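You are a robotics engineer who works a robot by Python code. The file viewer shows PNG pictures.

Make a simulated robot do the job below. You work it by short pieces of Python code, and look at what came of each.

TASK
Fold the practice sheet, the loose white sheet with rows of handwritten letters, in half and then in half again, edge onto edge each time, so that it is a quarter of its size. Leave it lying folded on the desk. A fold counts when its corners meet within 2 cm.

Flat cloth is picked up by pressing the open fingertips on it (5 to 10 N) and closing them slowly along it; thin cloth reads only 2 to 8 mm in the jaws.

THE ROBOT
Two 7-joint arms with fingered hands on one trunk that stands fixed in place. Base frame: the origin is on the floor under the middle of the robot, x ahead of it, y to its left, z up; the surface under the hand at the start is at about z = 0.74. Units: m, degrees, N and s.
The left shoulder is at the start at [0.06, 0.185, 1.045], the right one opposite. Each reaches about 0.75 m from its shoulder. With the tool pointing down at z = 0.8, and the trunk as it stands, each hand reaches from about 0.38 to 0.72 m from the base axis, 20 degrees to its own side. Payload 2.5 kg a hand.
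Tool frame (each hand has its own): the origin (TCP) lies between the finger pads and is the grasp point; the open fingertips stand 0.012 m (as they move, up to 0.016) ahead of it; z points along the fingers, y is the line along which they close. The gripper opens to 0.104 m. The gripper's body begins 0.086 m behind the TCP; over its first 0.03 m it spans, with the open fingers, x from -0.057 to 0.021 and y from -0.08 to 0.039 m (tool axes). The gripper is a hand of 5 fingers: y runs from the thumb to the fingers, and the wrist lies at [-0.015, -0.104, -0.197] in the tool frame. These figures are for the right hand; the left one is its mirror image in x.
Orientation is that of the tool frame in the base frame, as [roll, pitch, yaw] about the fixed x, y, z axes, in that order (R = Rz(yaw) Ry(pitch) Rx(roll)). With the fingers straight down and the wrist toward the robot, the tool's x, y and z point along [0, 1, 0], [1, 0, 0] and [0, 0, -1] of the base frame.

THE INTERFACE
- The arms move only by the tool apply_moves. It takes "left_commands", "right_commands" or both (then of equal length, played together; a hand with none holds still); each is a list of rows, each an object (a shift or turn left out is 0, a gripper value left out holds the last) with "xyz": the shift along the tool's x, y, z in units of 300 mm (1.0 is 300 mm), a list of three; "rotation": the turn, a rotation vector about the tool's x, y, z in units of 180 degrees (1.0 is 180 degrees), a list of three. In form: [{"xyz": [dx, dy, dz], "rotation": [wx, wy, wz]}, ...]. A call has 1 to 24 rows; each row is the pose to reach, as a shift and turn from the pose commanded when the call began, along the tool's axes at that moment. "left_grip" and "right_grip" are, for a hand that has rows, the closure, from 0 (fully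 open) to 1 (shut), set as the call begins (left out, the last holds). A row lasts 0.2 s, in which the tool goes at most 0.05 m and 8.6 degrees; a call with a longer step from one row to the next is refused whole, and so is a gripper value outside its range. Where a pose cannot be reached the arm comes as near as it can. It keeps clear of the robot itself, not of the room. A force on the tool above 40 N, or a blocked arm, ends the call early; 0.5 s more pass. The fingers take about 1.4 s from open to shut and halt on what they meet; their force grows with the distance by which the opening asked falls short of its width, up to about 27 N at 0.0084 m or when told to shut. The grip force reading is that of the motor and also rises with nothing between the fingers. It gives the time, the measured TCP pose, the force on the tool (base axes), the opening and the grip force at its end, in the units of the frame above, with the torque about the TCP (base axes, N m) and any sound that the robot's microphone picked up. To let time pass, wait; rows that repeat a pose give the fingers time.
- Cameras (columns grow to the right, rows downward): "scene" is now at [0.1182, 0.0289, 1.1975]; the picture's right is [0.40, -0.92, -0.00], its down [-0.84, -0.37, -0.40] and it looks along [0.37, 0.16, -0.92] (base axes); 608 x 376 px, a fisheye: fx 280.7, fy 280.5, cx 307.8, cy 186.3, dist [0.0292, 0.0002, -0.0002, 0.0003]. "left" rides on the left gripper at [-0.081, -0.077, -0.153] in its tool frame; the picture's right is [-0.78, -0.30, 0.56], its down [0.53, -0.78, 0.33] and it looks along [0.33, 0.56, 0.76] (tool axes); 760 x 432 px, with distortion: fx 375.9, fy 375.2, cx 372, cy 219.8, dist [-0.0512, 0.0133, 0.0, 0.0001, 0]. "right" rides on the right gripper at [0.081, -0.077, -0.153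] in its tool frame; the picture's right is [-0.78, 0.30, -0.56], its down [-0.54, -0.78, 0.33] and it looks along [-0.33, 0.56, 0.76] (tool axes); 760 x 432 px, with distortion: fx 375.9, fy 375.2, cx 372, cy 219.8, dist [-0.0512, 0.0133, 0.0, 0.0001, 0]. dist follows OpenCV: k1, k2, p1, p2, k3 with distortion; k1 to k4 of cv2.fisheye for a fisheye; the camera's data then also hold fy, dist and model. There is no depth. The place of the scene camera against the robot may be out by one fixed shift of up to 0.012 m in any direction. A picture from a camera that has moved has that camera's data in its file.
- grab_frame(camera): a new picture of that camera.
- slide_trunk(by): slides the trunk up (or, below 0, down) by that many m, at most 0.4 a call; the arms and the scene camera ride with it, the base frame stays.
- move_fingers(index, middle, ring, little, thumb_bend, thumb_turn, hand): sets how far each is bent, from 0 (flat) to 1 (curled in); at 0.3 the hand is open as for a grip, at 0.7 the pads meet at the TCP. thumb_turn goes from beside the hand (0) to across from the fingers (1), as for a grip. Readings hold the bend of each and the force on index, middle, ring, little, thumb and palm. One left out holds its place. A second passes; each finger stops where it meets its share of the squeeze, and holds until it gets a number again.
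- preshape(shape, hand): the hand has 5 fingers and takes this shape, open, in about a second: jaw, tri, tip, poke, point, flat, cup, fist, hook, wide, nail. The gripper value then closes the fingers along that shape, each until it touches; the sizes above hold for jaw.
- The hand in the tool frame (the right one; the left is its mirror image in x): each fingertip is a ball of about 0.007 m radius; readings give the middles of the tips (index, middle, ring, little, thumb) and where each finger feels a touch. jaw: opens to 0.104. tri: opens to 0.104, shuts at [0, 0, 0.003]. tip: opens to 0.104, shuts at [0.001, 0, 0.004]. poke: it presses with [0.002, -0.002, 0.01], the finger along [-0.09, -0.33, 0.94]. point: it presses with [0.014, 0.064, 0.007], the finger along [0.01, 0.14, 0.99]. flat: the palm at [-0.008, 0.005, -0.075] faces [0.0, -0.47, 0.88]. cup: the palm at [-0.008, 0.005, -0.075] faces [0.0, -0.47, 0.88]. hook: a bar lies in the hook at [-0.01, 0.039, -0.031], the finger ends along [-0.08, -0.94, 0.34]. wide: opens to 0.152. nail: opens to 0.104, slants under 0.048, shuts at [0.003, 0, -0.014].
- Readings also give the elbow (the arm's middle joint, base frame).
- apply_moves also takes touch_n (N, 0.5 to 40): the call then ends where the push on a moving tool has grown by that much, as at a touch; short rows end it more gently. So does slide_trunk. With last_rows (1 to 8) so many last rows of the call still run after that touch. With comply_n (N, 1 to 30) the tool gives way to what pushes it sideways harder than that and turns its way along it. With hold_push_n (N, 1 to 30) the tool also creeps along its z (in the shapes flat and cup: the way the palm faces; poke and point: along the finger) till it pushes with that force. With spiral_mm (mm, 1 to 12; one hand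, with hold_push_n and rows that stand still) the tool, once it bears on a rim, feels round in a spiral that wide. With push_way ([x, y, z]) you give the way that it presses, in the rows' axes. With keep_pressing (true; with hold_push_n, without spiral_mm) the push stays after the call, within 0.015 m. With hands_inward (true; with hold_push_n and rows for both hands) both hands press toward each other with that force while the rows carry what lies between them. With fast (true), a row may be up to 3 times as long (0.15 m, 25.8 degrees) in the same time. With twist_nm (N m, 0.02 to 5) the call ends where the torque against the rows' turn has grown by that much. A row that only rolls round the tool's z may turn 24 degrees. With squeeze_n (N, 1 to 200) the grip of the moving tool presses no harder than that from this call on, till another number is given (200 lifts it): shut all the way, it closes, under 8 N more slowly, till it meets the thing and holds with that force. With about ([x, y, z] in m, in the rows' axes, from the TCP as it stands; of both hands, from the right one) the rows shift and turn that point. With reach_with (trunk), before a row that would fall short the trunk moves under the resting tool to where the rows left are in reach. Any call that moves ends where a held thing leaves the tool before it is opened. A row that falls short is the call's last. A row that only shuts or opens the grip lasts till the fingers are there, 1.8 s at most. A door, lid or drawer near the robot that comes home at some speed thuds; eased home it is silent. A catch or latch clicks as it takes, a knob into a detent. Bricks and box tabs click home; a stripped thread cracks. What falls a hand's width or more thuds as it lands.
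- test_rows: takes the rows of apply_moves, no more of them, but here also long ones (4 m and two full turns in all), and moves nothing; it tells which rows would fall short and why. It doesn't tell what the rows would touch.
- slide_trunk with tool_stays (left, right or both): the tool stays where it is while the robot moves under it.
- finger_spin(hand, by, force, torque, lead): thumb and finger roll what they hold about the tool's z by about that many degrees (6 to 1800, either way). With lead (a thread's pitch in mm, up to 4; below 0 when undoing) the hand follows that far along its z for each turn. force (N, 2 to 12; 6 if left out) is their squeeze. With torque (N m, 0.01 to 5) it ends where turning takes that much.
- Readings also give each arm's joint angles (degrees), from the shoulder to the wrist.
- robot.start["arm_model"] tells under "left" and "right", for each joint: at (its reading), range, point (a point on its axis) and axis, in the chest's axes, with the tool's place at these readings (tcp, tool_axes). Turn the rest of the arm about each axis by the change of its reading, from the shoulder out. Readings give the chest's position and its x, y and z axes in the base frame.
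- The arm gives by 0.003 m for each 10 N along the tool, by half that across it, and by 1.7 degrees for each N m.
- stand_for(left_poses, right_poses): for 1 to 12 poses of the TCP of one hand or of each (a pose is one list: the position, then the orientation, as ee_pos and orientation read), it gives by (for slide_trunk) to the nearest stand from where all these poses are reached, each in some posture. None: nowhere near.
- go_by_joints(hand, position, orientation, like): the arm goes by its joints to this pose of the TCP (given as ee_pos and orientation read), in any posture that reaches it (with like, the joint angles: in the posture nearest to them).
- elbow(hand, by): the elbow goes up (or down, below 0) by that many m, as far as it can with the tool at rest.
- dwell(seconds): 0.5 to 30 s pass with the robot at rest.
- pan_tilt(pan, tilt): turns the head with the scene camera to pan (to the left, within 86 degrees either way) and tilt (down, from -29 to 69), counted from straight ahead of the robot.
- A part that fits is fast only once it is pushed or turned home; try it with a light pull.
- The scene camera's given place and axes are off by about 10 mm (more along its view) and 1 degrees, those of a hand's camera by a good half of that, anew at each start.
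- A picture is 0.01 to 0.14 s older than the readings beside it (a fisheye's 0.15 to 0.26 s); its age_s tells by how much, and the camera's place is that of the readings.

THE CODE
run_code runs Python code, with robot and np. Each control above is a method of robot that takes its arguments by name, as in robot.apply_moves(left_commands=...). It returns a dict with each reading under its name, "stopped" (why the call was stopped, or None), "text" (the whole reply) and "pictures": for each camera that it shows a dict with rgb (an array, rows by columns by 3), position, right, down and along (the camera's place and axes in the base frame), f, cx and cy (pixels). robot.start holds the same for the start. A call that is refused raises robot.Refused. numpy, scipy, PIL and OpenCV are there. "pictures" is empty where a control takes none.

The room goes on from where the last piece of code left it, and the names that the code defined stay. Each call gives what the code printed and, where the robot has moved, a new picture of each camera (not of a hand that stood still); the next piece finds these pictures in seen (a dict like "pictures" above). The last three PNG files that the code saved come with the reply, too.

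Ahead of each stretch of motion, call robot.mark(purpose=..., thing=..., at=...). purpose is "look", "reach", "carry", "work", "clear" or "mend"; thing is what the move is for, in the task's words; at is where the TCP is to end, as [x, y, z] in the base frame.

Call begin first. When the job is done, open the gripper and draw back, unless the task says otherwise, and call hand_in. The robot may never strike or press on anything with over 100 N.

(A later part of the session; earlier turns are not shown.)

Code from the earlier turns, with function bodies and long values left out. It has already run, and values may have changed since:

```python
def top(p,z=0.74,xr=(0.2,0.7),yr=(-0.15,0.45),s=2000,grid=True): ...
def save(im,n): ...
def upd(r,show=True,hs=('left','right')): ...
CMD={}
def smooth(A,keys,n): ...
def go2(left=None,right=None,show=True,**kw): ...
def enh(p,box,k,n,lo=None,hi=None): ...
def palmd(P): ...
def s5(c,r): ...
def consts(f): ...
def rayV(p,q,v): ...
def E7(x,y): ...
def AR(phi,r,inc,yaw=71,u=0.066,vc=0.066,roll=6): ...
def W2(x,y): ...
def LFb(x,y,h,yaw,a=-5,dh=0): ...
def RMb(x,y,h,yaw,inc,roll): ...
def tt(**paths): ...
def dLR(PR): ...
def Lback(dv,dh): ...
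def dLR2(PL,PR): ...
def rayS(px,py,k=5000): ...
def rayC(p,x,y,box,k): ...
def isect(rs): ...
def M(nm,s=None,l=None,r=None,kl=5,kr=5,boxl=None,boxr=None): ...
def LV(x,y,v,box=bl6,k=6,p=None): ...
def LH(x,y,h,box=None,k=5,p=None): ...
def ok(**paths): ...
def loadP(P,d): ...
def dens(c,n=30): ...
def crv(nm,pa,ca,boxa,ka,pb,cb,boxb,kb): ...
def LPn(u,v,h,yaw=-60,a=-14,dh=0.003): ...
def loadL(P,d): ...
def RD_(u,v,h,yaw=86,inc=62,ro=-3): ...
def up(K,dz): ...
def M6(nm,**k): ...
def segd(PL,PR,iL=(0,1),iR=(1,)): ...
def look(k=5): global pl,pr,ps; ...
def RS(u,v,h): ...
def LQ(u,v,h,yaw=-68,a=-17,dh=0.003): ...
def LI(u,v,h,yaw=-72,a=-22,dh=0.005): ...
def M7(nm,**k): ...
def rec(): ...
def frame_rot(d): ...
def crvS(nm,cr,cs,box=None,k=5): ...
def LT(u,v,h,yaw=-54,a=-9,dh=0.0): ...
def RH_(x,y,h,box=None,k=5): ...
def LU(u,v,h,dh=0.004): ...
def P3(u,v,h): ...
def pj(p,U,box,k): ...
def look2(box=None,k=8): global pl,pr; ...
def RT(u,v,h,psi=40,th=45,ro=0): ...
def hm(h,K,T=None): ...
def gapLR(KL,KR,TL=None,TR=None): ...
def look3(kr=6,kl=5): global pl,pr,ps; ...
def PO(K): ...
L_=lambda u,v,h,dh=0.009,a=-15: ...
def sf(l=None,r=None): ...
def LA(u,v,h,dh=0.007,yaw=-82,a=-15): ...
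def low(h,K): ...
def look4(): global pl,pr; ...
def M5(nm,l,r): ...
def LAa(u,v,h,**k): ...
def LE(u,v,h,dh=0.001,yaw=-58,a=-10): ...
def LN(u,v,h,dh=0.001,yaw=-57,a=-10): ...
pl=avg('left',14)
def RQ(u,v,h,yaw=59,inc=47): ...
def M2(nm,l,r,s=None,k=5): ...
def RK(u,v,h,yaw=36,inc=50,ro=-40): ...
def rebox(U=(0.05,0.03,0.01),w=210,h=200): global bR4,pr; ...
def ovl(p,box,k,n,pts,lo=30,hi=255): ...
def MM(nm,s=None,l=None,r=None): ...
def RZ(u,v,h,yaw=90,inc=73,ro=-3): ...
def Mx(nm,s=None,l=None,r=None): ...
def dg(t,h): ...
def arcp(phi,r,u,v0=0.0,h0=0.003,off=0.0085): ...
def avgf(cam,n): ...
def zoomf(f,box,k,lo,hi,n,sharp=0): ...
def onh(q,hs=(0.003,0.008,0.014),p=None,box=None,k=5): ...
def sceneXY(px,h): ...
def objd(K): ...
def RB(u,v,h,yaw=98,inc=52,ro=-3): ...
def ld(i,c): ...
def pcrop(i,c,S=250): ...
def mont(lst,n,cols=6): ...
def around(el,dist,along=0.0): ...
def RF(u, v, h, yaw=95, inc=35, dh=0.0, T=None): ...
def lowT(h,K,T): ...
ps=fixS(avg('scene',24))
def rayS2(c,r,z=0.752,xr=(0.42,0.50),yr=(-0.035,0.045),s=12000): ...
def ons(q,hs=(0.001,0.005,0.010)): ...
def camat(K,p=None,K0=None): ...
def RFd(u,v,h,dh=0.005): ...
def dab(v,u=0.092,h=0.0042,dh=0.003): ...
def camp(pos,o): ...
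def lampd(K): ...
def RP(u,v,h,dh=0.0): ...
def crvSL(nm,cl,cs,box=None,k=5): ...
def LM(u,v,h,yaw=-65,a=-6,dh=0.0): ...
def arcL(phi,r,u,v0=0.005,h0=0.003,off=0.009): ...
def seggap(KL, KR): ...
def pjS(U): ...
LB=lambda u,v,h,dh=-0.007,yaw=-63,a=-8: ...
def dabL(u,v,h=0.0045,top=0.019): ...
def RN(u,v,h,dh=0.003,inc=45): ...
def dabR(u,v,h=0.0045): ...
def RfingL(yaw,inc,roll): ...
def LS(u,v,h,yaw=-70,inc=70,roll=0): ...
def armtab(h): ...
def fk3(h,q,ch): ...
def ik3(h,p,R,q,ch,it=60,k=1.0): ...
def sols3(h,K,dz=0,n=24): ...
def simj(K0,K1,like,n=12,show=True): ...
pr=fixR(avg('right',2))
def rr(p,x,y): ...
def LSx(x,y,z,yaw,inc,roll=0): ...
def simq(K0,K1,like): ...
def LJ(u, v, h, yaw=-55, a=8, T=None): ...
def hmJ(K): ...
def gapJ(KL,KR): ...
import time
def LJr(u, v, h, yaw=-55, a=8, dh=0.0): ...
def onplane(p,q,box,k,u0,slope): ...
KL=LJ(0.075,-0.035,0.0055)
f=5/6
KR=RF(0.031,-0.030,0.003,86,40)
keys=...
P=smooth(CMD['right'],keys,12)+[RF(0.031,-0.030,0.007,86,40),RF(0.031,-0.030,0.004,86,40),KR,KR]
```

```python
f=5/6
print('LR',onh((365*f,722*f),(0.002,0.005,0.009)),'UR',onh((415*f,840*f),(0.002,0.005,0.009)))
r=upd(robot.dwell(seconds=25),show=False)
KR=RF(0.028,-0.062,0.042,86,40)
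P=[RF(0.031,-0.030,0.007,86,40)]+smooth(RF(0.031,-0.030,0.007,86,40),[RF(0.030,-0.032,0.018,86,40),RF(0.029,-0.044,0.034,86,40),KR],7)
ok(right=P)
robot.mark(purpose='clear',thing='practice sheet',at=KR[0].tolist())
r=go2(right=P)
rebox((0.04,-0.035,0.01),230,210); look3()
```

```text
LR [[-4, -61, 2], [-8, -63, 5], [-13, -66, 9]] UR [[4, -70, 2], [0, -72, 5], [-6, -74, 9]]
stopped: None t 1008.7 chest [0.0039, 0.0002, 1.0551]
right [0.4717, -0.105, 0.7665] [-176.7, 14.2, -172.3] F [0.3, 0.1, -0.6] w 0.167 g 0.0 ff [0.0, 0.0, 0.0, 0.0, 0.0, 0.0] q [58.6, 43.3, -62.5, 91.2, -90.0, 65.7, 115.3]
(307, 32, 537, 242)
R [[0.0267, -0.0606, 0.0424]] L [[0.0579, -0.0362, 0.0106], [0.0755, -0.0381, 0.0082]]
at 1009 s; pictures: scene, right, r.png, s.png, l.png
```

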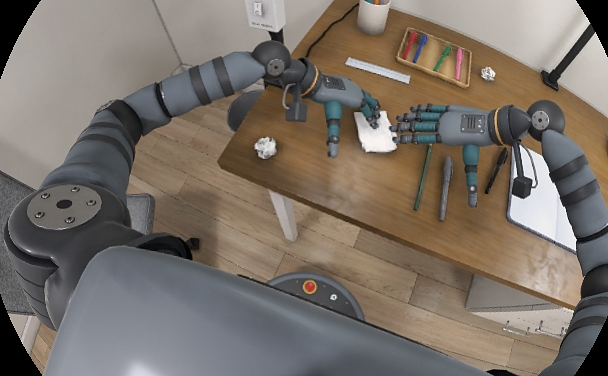

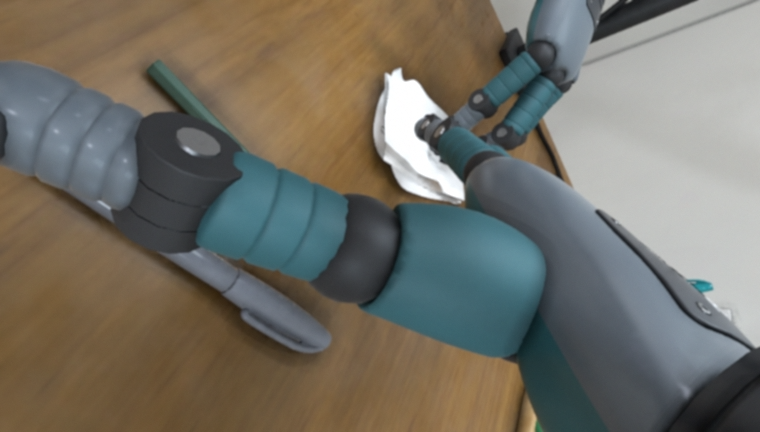

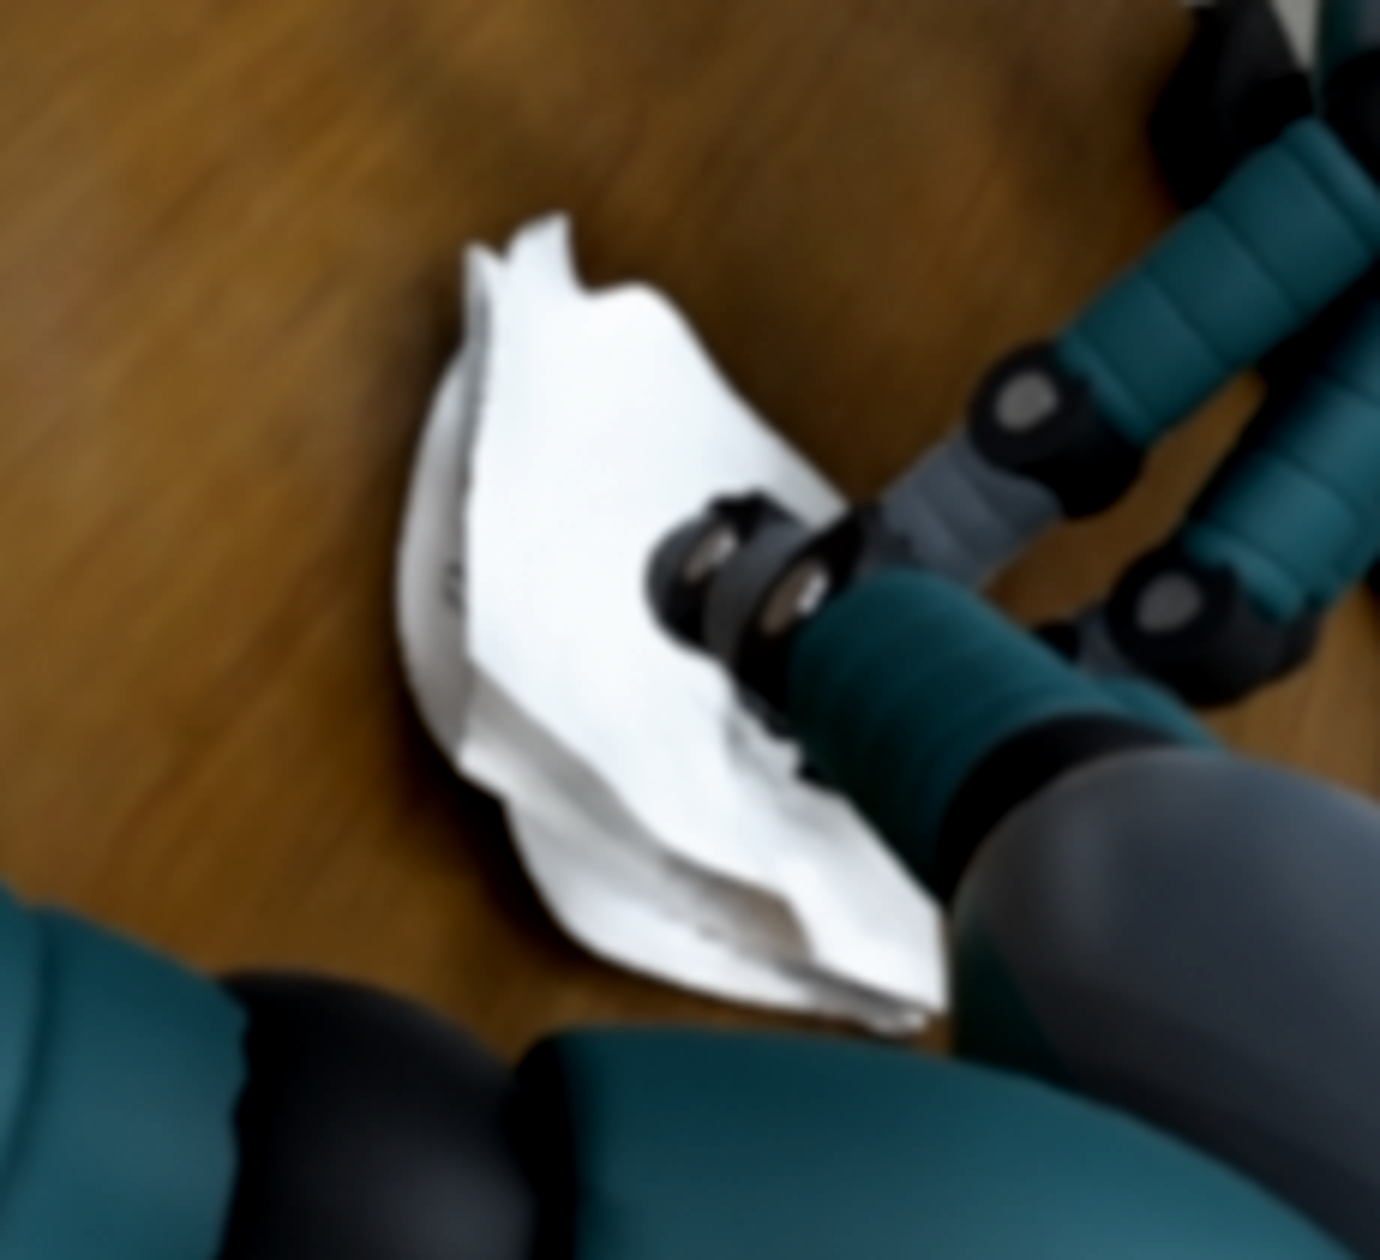

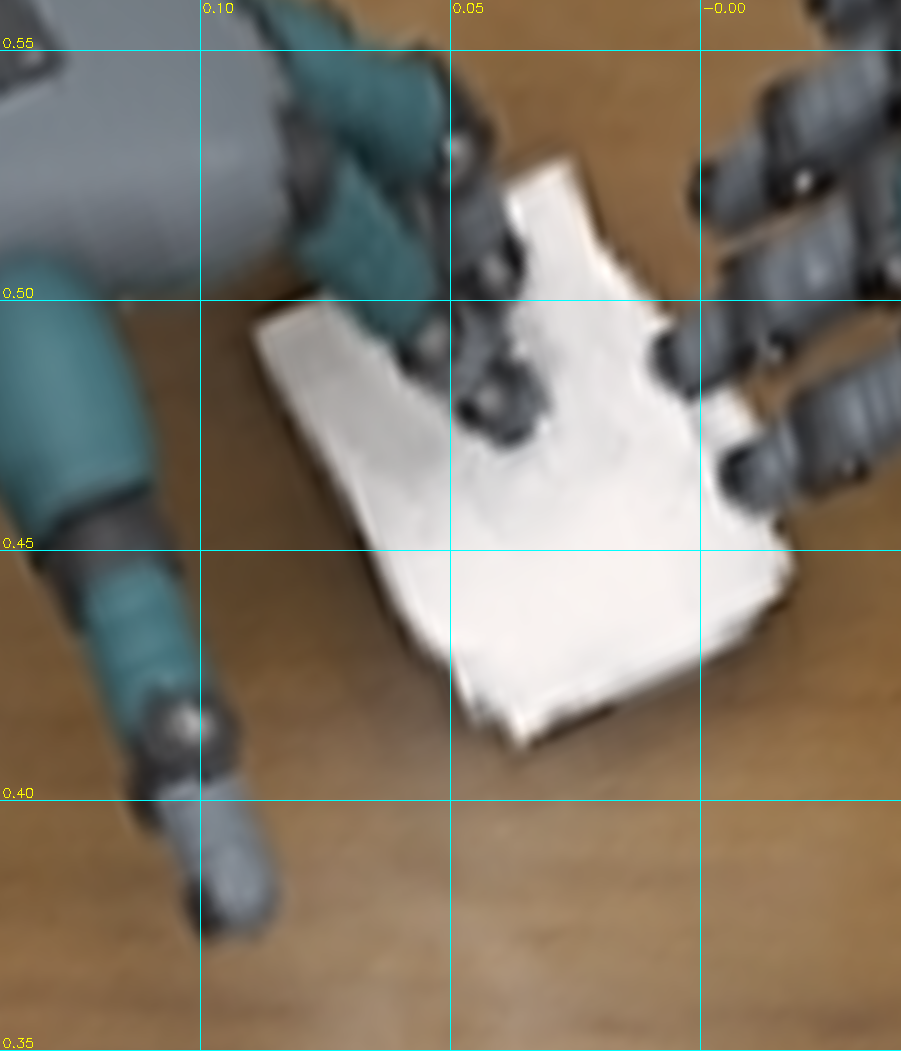

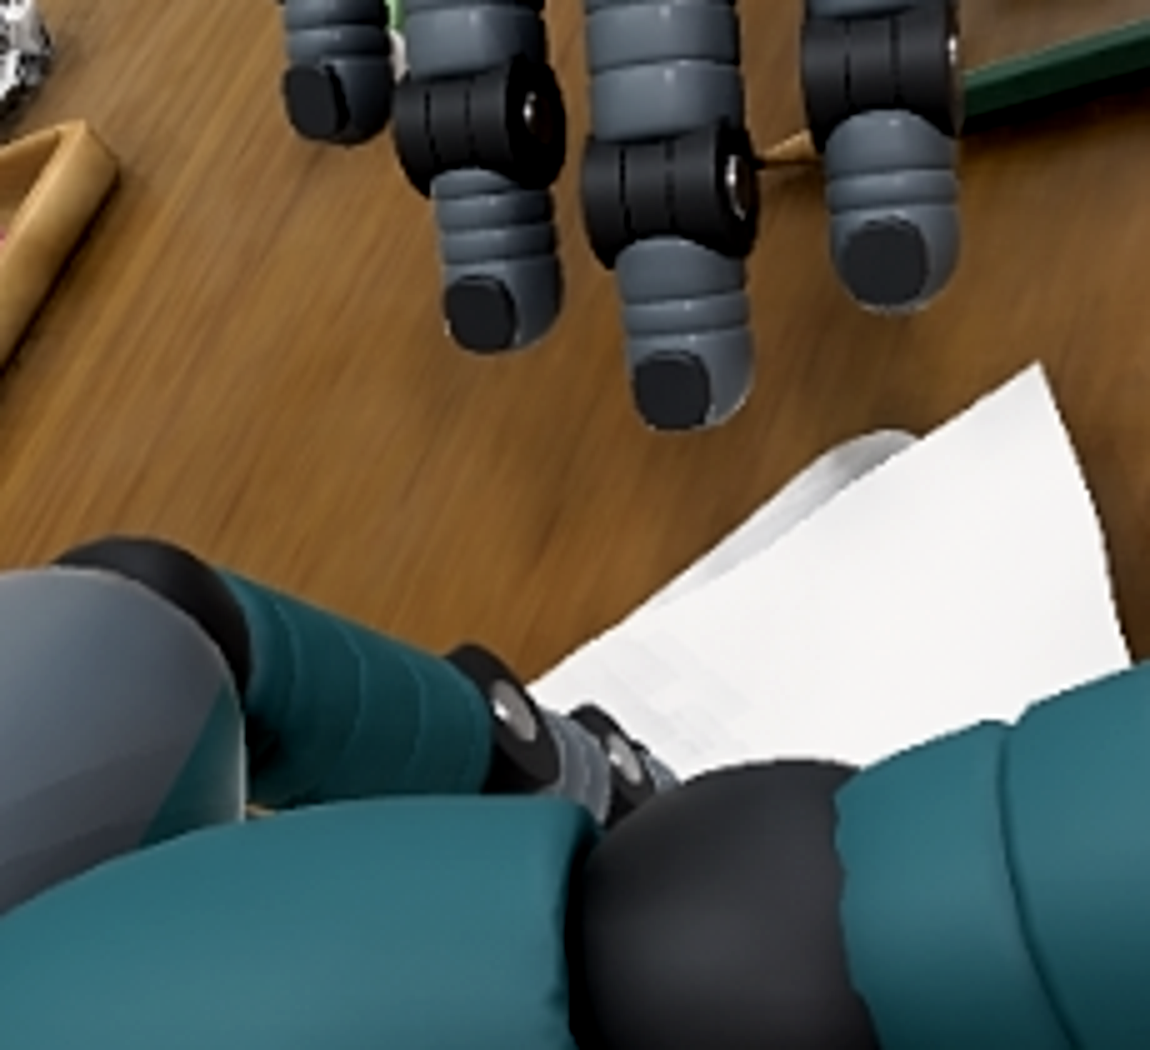

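```python
f=5/6
Mx('LR',l=(1038,362),r=(470*f,655*f))
Mx('UR',s=(793,565),r=(462*f,770*f))
Mx('UL',l=(890,430),r=(560*f,920*f))
Mx('CR',s=(567,160),r=(943*f,1008*f))
print('CL',onh((905*f,1028*f),(0.001,0.004)))
print('LL',[onh((x*f,y*f),(0.002,0.006,0.01)) for x,y in[(398,590),(410,680),(440,745)]])
enh(pr,(360,110,480,215),11,'r.png',45,255); enh(pl,(350,95,460,175),12,'l.png',90,255)
```

```text
LR [-0.0056, -0.0633, 0.0187] [0.0012, 0.0012]
UR [0.0008, -0.0695, 0.0093] [0.0015, 0.0015]
UL [0.0173, -0.0807, 0.0097] [0.0016, 0.0016]
CR [0.0891, -0.0682, 0.0143] [0.0018, 0.0018]
CL [[105, -64, 1], [100, -66, 4]]
LL [[[-2, -47, 2], [-6, -51, 6], [-9, -54, 10]], [[1, -57, 2], [-3, -60, 6], [-7, -63, 10]], [[7, -62, 2], [3, -65, 6], [-2, -68, 10]]]
at 1009 s; pictures: r.png, l.png
```

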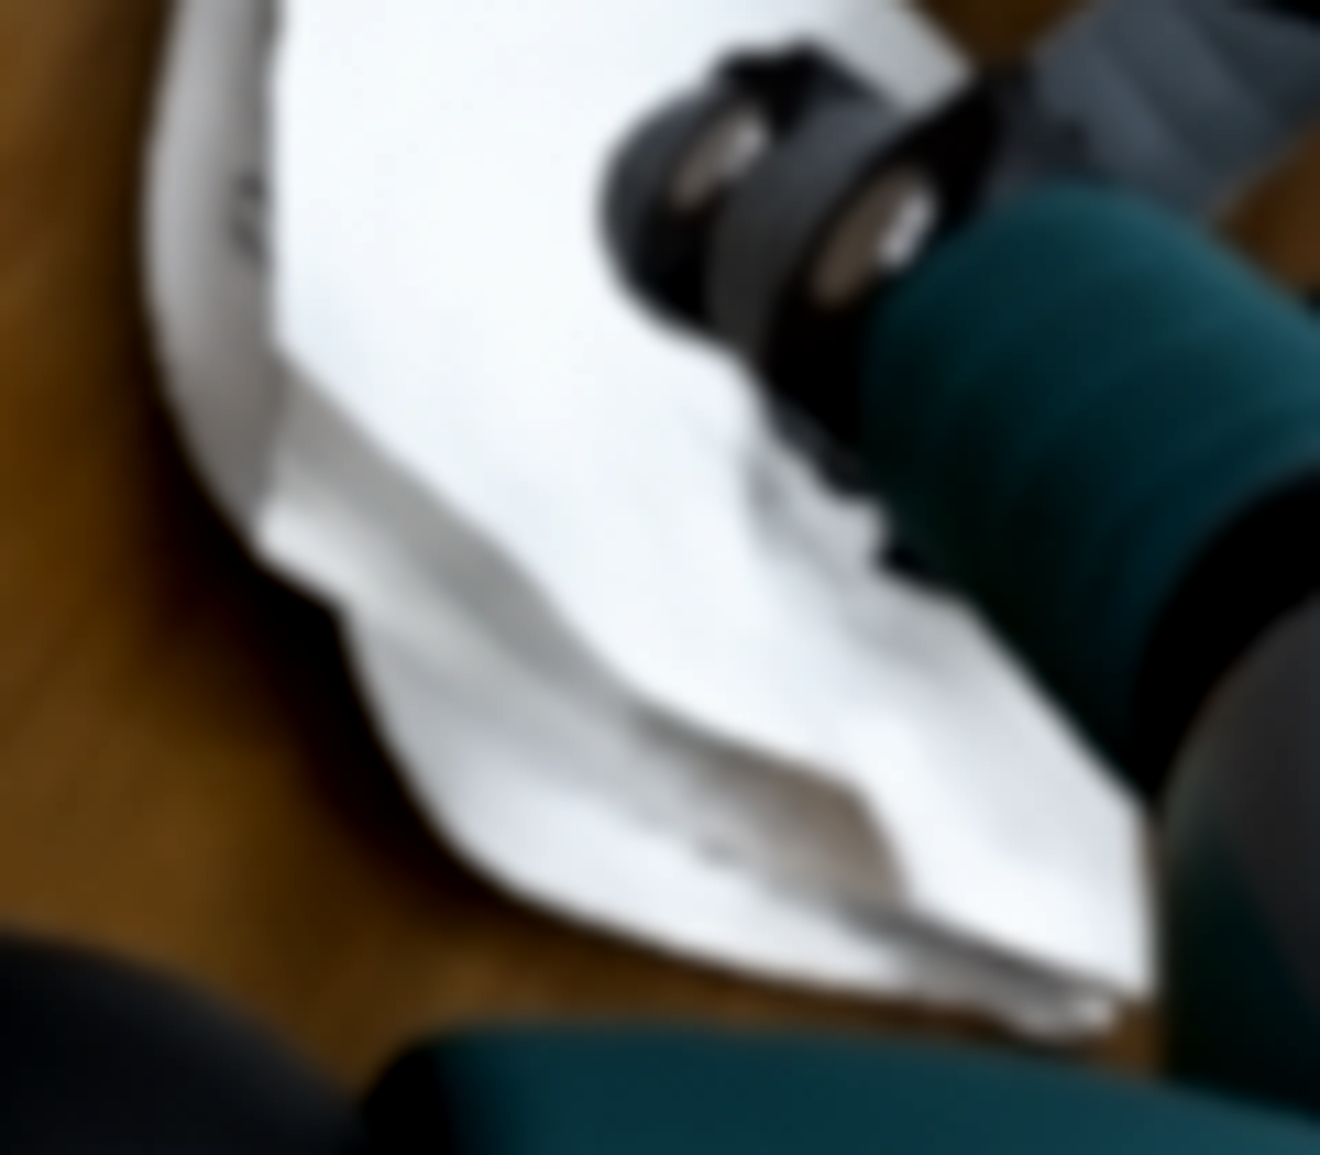

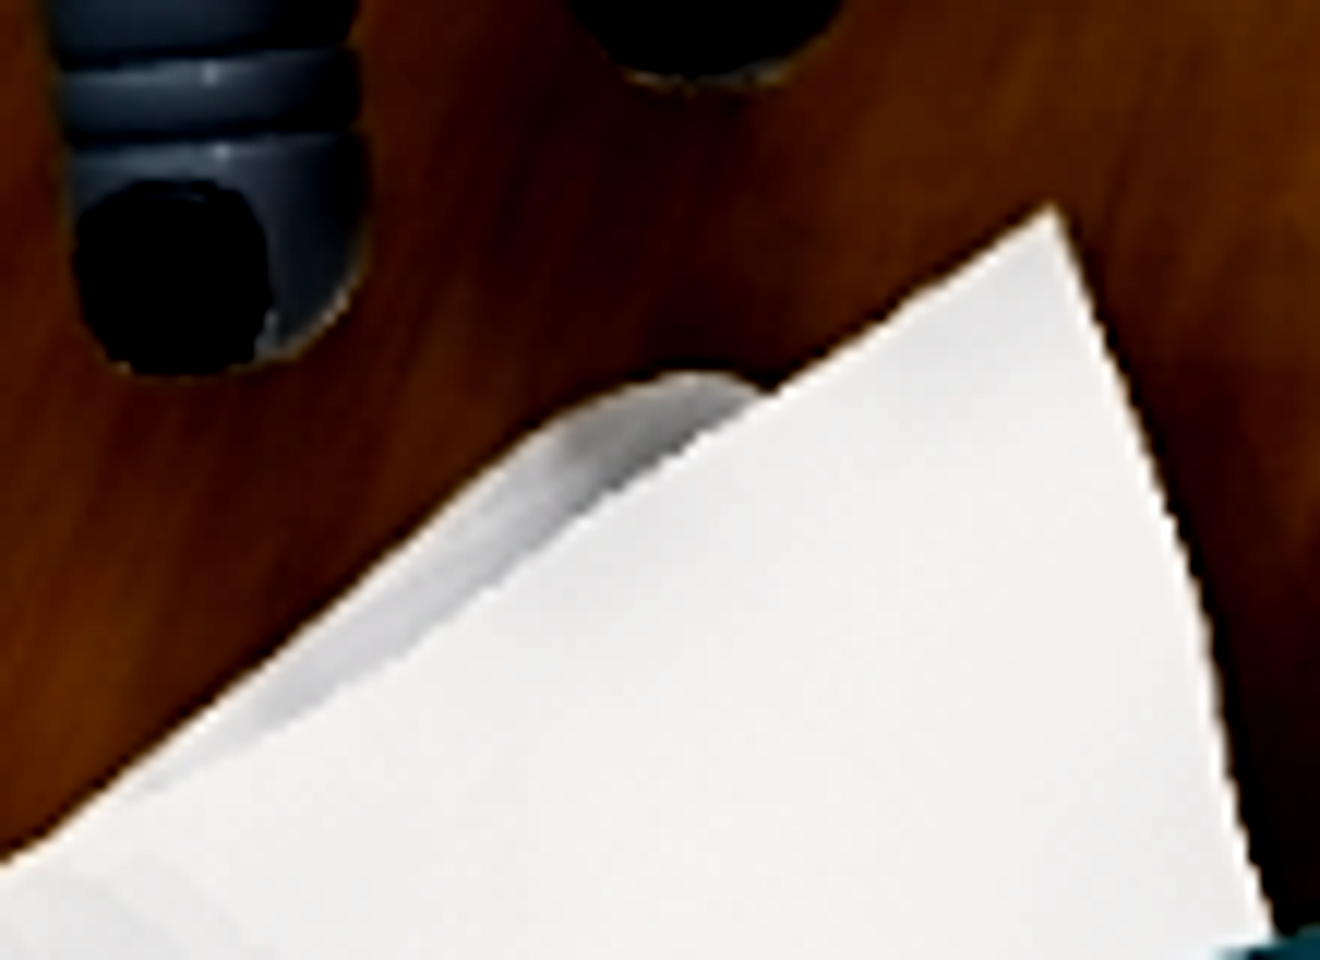

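```python
print(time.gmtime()[3:6])
f=5/6
Mx('innertip',s=(522,746),r=(472*f,245*f))
Mx('outertip',s=(478,722),r=(565*f,213*f))
for nm,q in [('tip',(472,245)),('innerE',(466,300)),('innerE2',(464,350)),('notch',(505,262)),('LRe',(492,330)),('LRe2',(478,420)),('LLe',(430,400)),('ridge0',(520,232)),('ridge1',(565,213)),('r2',(590,293)),('r3',(645,285)),('r4',(730,390))]:
    print(nm,onh((q[0]*f,q[1]*f),(0.002,0.005,0.008,0.012)))
enh(pr,(365,55,435,125),16,'r.png',45,255); save(top(ps,0.745,(0.39,0.46),(-0.01,0.07),14000),'s.png')
for q in [(522,746),(560,715),(600,700),(500,722),(478,722),(465,690),(450,668),(415,632),(385,575),(340,470),(257,330)]: print(q,ons(q,(0.003,0.008)))
```

```text
(18, 30, 41)
innertip [-0.0034, -0.0052, 0.0087] [0.0018, 0.0018]
outertip [0.0032, 0.0011, 0.0148] [0.0033, 0.0033]
tip [[6, 3, 2], [3, 0, 5], [0, -4, 8], [-4, -8, 12]]
innerE [[6, -5, 2], [3, -8, 5], [0, -11, 8], [-5, -16, 12]]
innerE2 [[6, -12, 2], [3, -15, 5], [0, -18, 8], [-4, -22, 12]]
notch [[12, 5, 2], [9, 1, 5], [6, -2, 8], [1, -7, 12]]
LRe [[11, -6, 2], [7, -9, 5], [4, -13, 8], [0, -17, 12]]
LRe2 [[9, -19, 2], [6, -22, 5], [3, -25, 8], [-1, -30, 12]]
LLe [[1, -21, 2], [-2, -24, 5], [-5, -27, 8], [-9, -31, 12]]
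ridge0 [[14, 10, 2], [11, 7, 5], [8, 3, 8], [3, -2, 12]]
ridge1 [[22, 19, 2], [19, 15, 5], [16, 11, 8], [11, 6, 12]]
r2 [[28, 10, 2], [24, 6, 5], [21, 3, 8], [16, -2, 12]]
r3 [[39, 18, 2], [35, 14, 5], [31, 10, 8], [26, 5, 12]]
r4 [[58, 13, 2], [54, 9, 5], [50, 5, 8], [44, 1, 12]]
(522, 746) [[-2, -6, 3], [-5, -5, 8]]
(560, 715) [[-1, -16, 3], [-3, -14, 8]]
(600, 700) [[-2, -24, 3], [-5, -23, 8]]
(500, 722) [[4, -5, 3], [1, -3, 8]]
(478, 722) [[6, -1, 3], [3, 1, 8]]
(465, 690) [[13, -2, 3], [10, 0, 8]]
(450, 668) [[19, -1, 3], [16, 0, 8]]
(415, 632) [[28, 1, 3], [25, 3, 8]]
(385, 575) [[41, 1, 3], [38, 2, 8]]
(340, 470) [[64, -1, 3], [61, 0, 8]]
(257, 330) [[97, -1, 3], [93, 1, 8]]
at 1009 s; pictures: r.png, s.png
```

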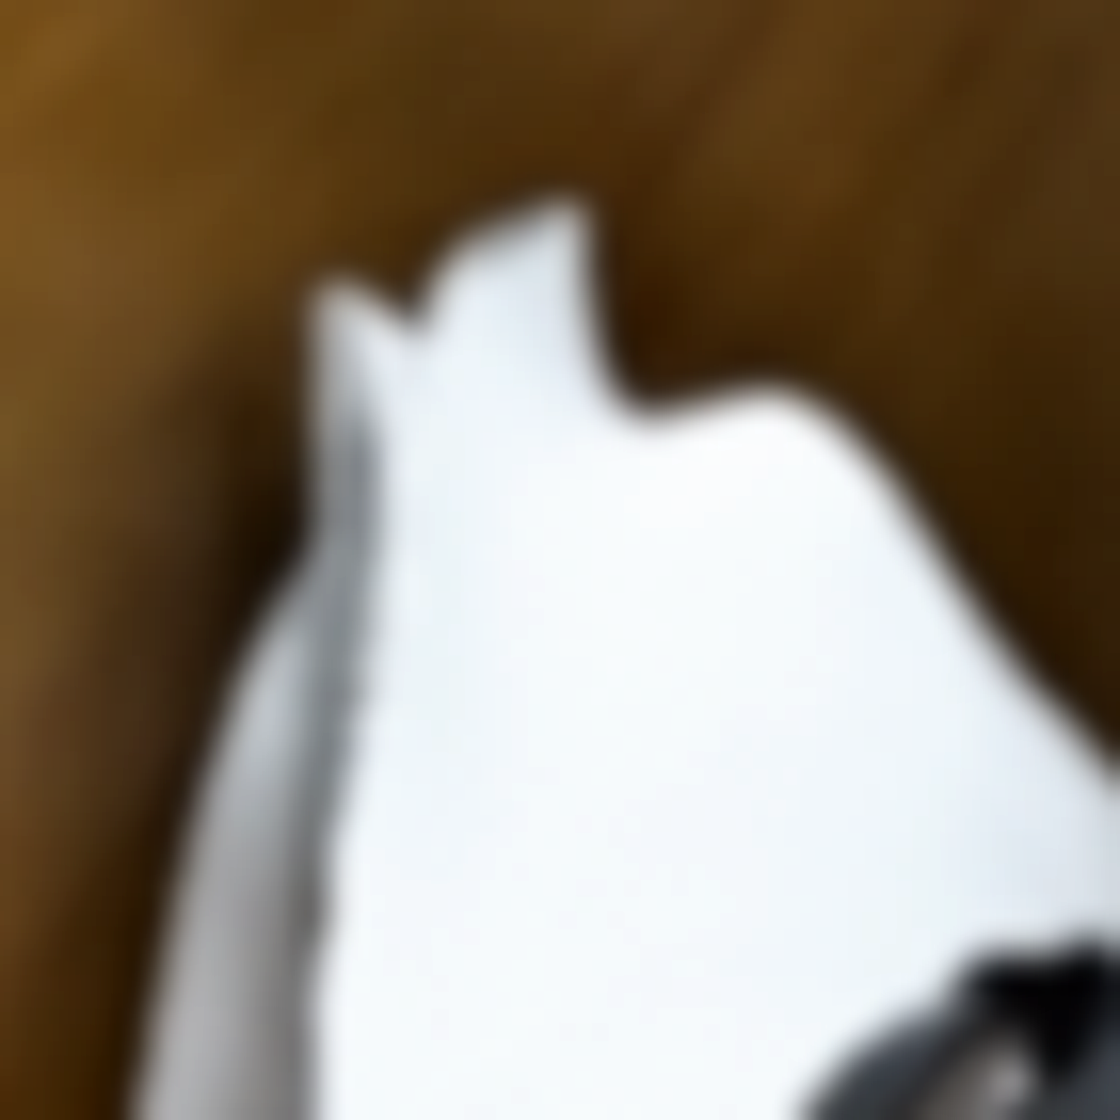

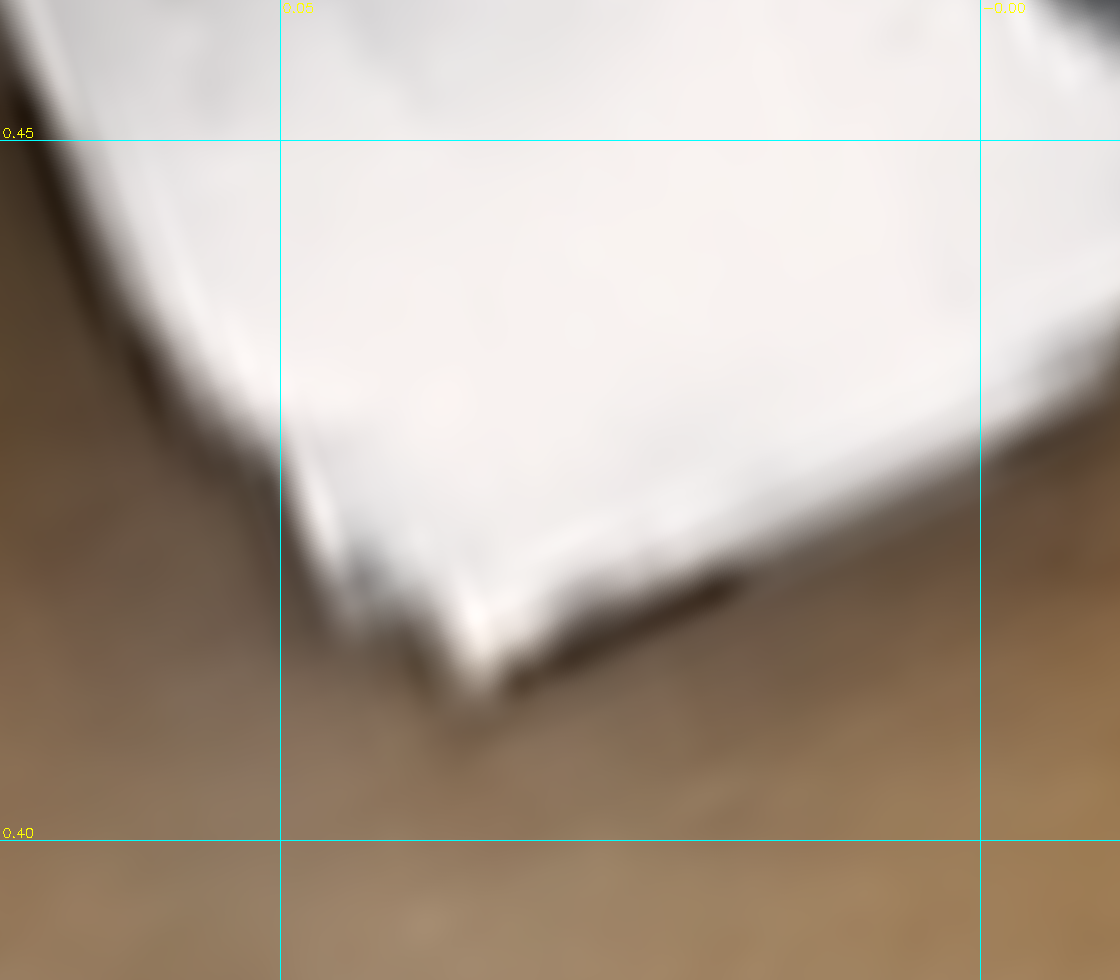

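```python
K5=LJ(0.050,-0.012,0.044)
P=[LJ(0.075,-0.035,0.009)]+smooth(LJ(0.075,-0.035,0.009),[LJ(0.074,-0.033,0.018),LJ(0.066,-0.022,0.036),K5],8)
KR=RF(0.030,-0.098,0.030,86,40)
PR_=smooth(CMD['right'],[RF(0.029,-0.082,0.040,86,40),KR],9)
print(min(gapJ(a,b) for a,b in zip(P,PR_)),np.min(palmd(K5))); ok(left=P,right=PR_)
robot.mark(purpose='reach',thing='practice sheet',at=K5[0].tolist())
r=go2(left=P,right=PR_)
rebox((0.04,-0.04,0.015),230,210); look3()
```

```text
0.0304 0.112
stopped: None t 1011.6 chest [0.004, 0.0001, 1.0551]
left [0.4181, 0.0958, 0.7814] [173.2, 5.6, 34.3] F [0.2, 0.7, -0.5] w 0.1546 g 0.0 ff [0.0, 0.1, 0.0, 0.0, 0.0, 0.0] q [46.0, 56.0, -55.4, 112.8, 78.8, -52.1, -8.6]
right [0.4917, -0.137, 0.755] [-176.7, 14.2, -172.3] F [-0.2, 0.6, 0.8] w 0.167 g 0.1 ff [0.1, 0.1, 0.1, 0.1, 0.1, 0.0] q [58.3, 43.5, -61.2, 83.0, -86.4, 67.1, 106.1]
(323, 0, 553, 210)
R [[0.0284, -0.0983, 0.0309]] L [[0.0317, -0.0138, 0.0458], [0.0491, -0.0146, 0.0432]]
at 1012 s; pictures: scene, right, left, r.png, s.png, l.png
```

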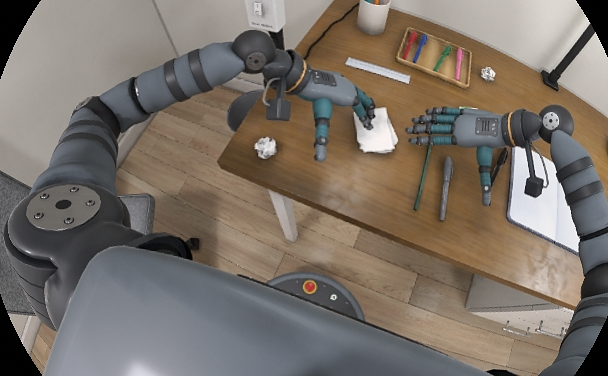

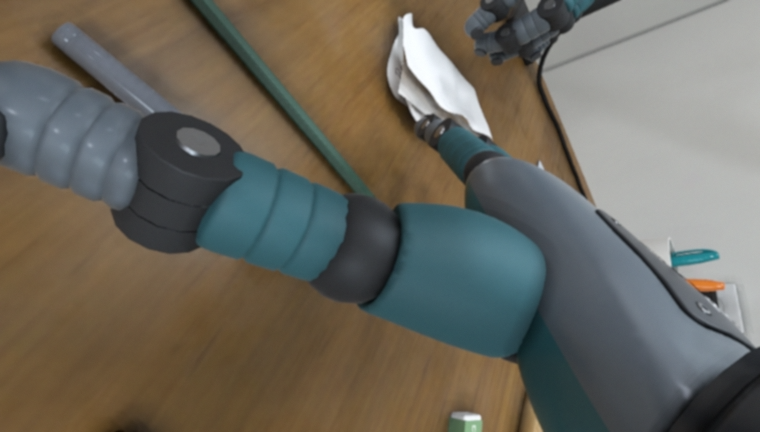

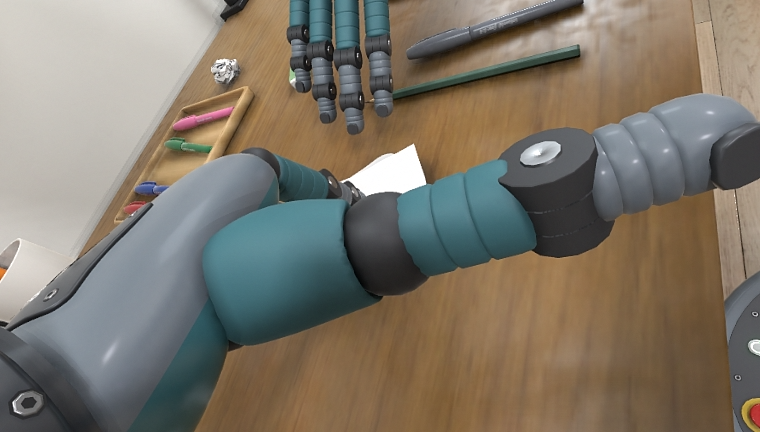

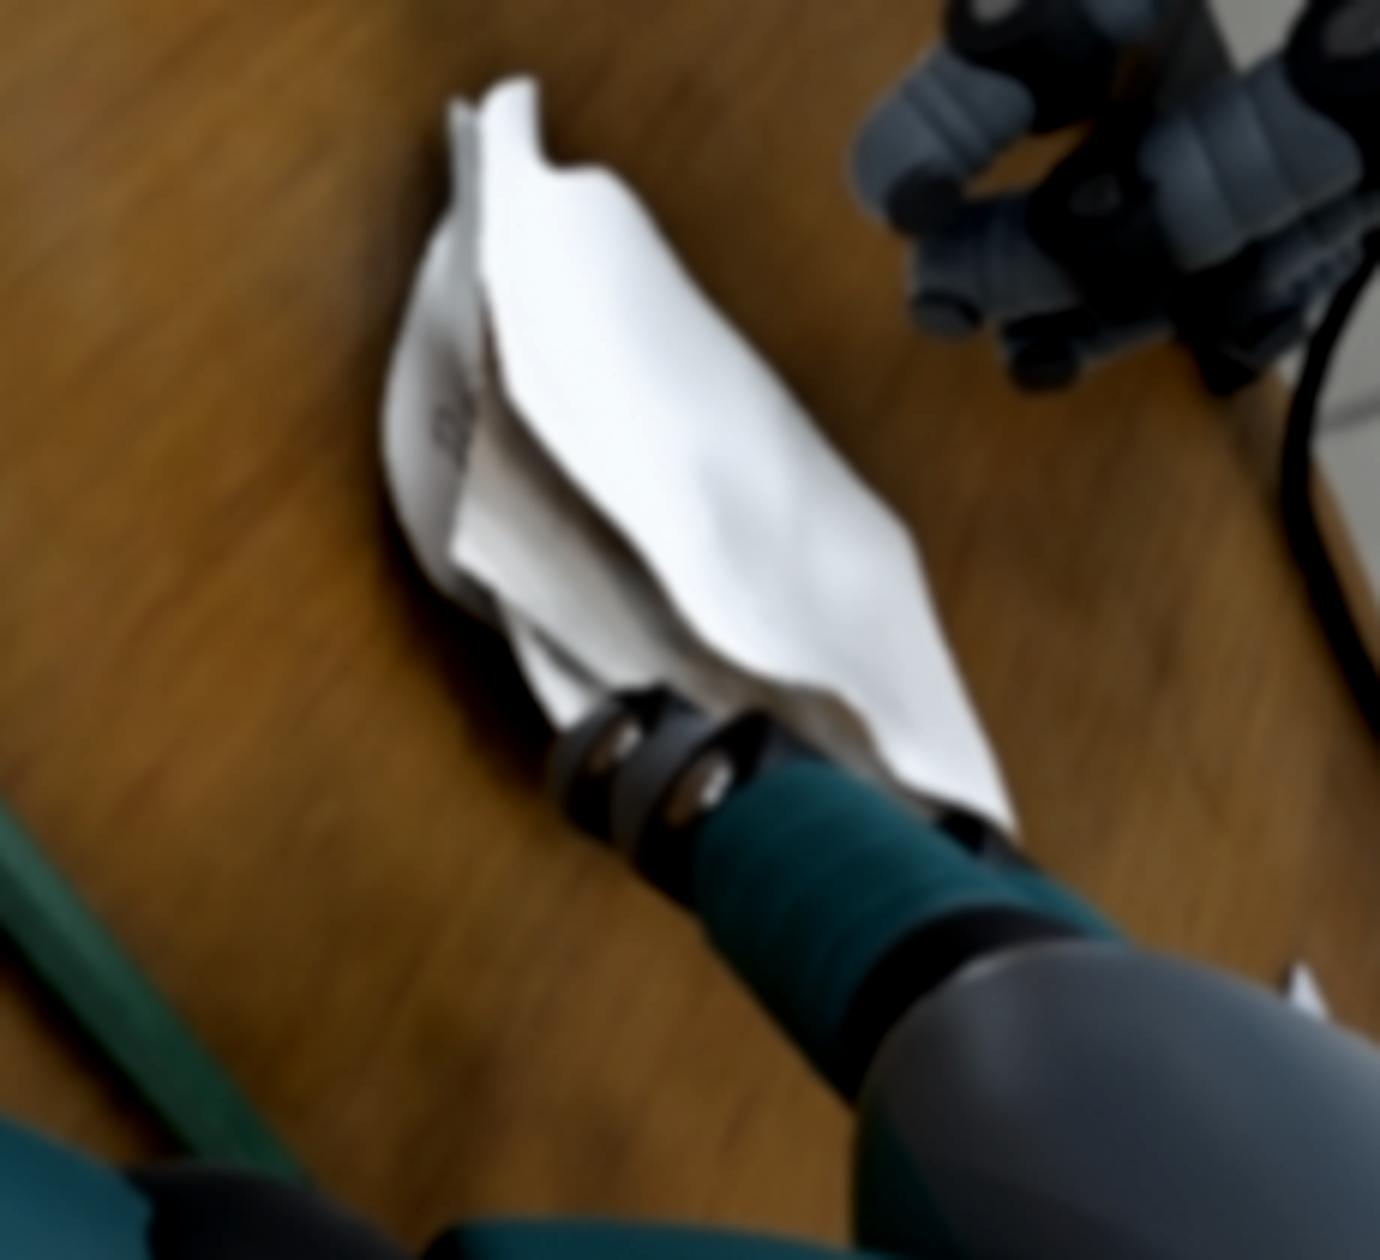

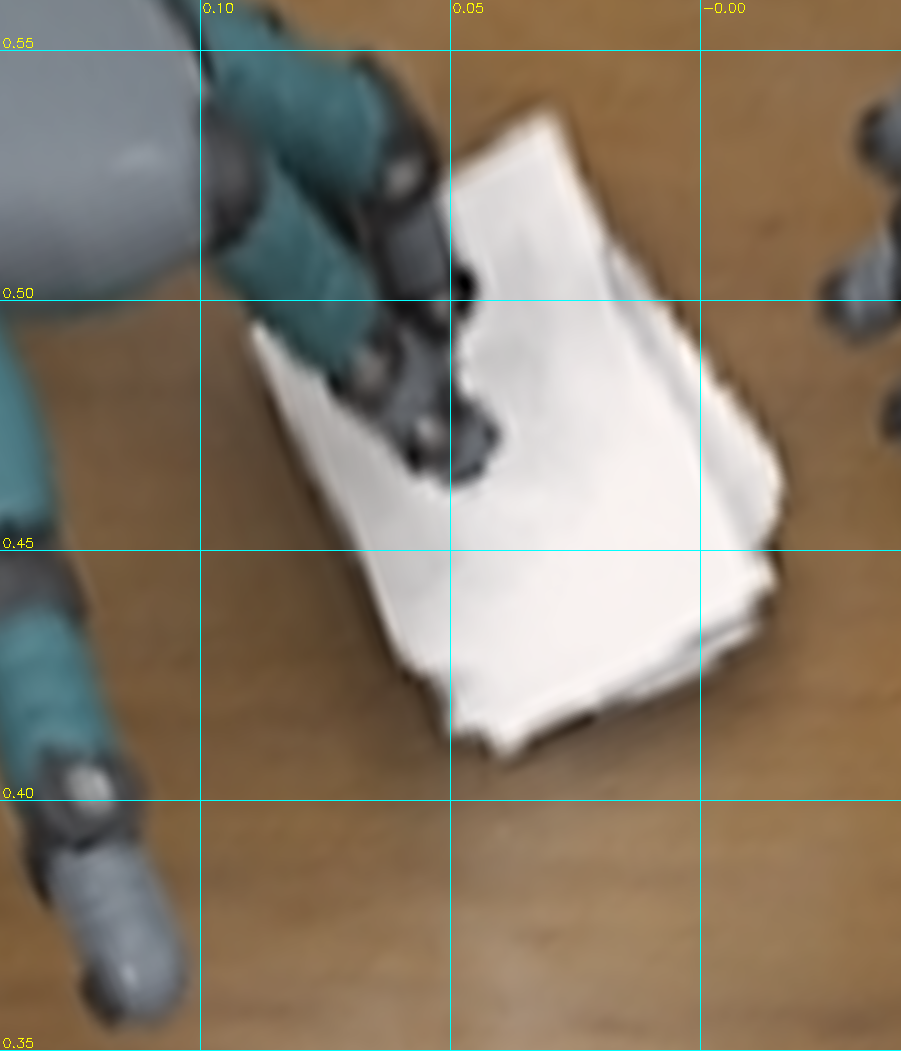

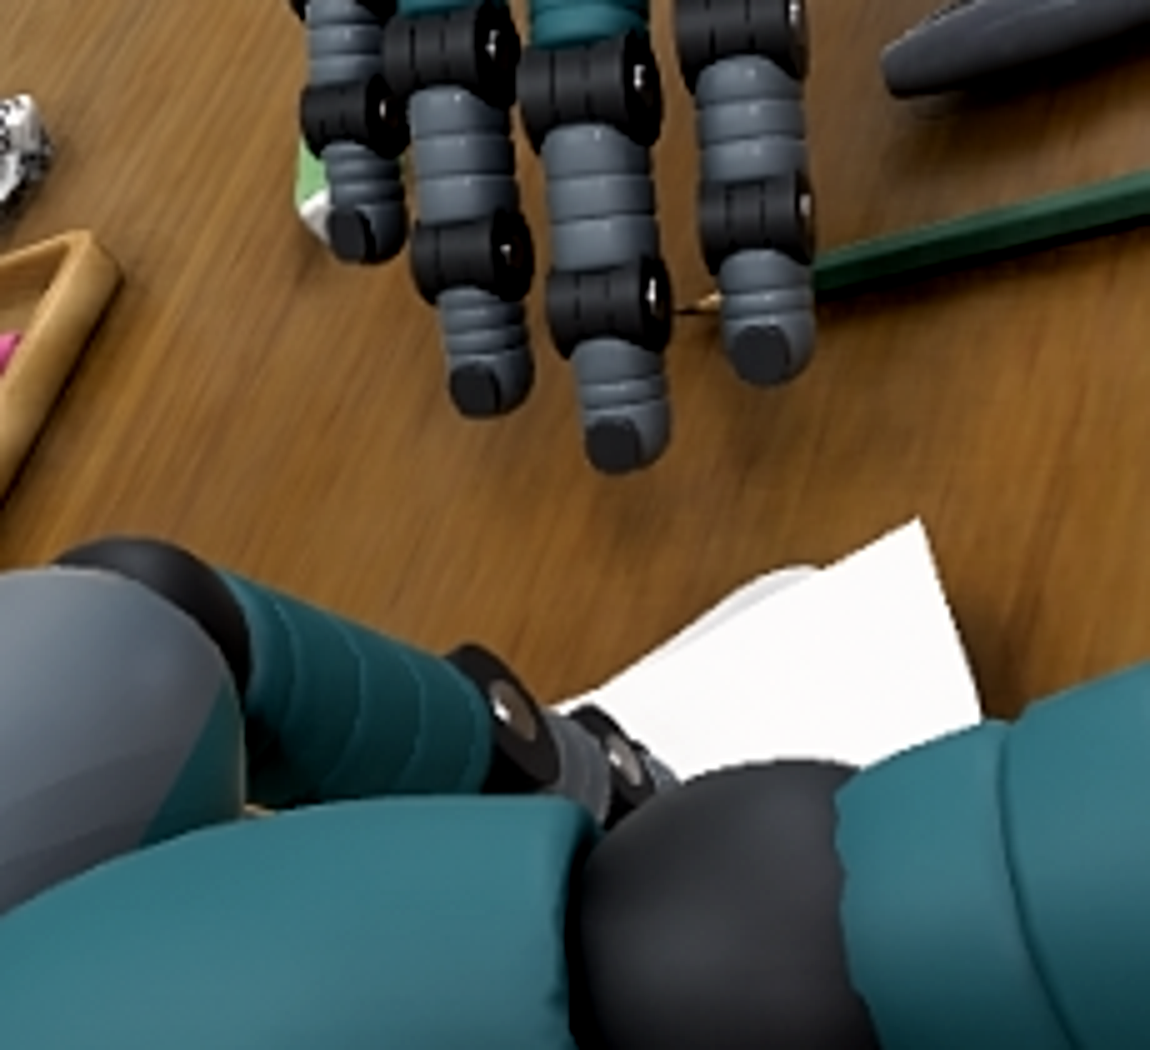

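```python
f=5/6
Mx('LR',l=(918,517),r=(512*f,400*f))
Mx('LR3',s=(745,590),l=(918,517),r=(512*f,400*f))
Mx('UR',s=(775,582),r=(452*f,555*f))
Mx('UL',s=(783,490),l=(800,567))
Mx('CR',s=(548,112),r=(1015*f,828*f))
Mx('innertip',s=(505,757),r=(455*f,100*f))
Mx('outertip',s=(452,735),r=(530*f,78*f))
print('LL',ons((755,630),(0.004,0.009)),[onh((x*f,y*f),(0.006,0.01)) for x,y in[(383,420),(400,510),(440,585)]])
print('UL outline',[ons(q,(0.006,))[0] for q in [(612,245),(670,320),(730,400),(770,450),(783,490),(778,525),(765,548)]])
print('spine',[ons(q,(0.008,))[0] for q in [(250,330),(300,450),(355,550),(395,660),(435,682),(452,735)]])
save(top(ps,0.745,(0.39,0.51),(-0.035,0.08),9000),'s.png')
```

```text
LR [-0.0058, -0.0566, 0.0243] [0.0, 0.0]
LR3 [-0.0062, -0.0548, 0.0234] [0.003, 0.0018, 0.0015]
UR [-0.0002, -0.0646, 0.01] [0.002, 0.002]
UL [0.0148, -0.075, 0.0095] [0.0017, 0.0017]
CR [0.0875, -0.063, 0.0298] [0.0022, 0.0022]
innertip [-0.0022, -0.0017, 0.0076] [0.0025, 0.0025]
outertip [0.0056, 0.0059, 0.0112] [0.0033, 0.0033]
LL [[-5, -58, 4], [-8, -56, 9]] [[[-5, -49, 6], [-10, -54, 10]], [[-2, -59, 6], [-6, -63, 10]], [[5, -64, 6], [1, -69, 10]]]
UL outline [[74, -70, 6], [56, -73, 6], [36, -75, 6], [23, -77, 6], [15, -76, 6], [9, -71, 6], [7, -67, 6]]
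spine [[94, 2, 8], [68, 5, 8], [45, 5, 8], [22, 9, 8], [15, 4, 8], [4, 6, 8]]
at 1012 s; pictures: s.png
```

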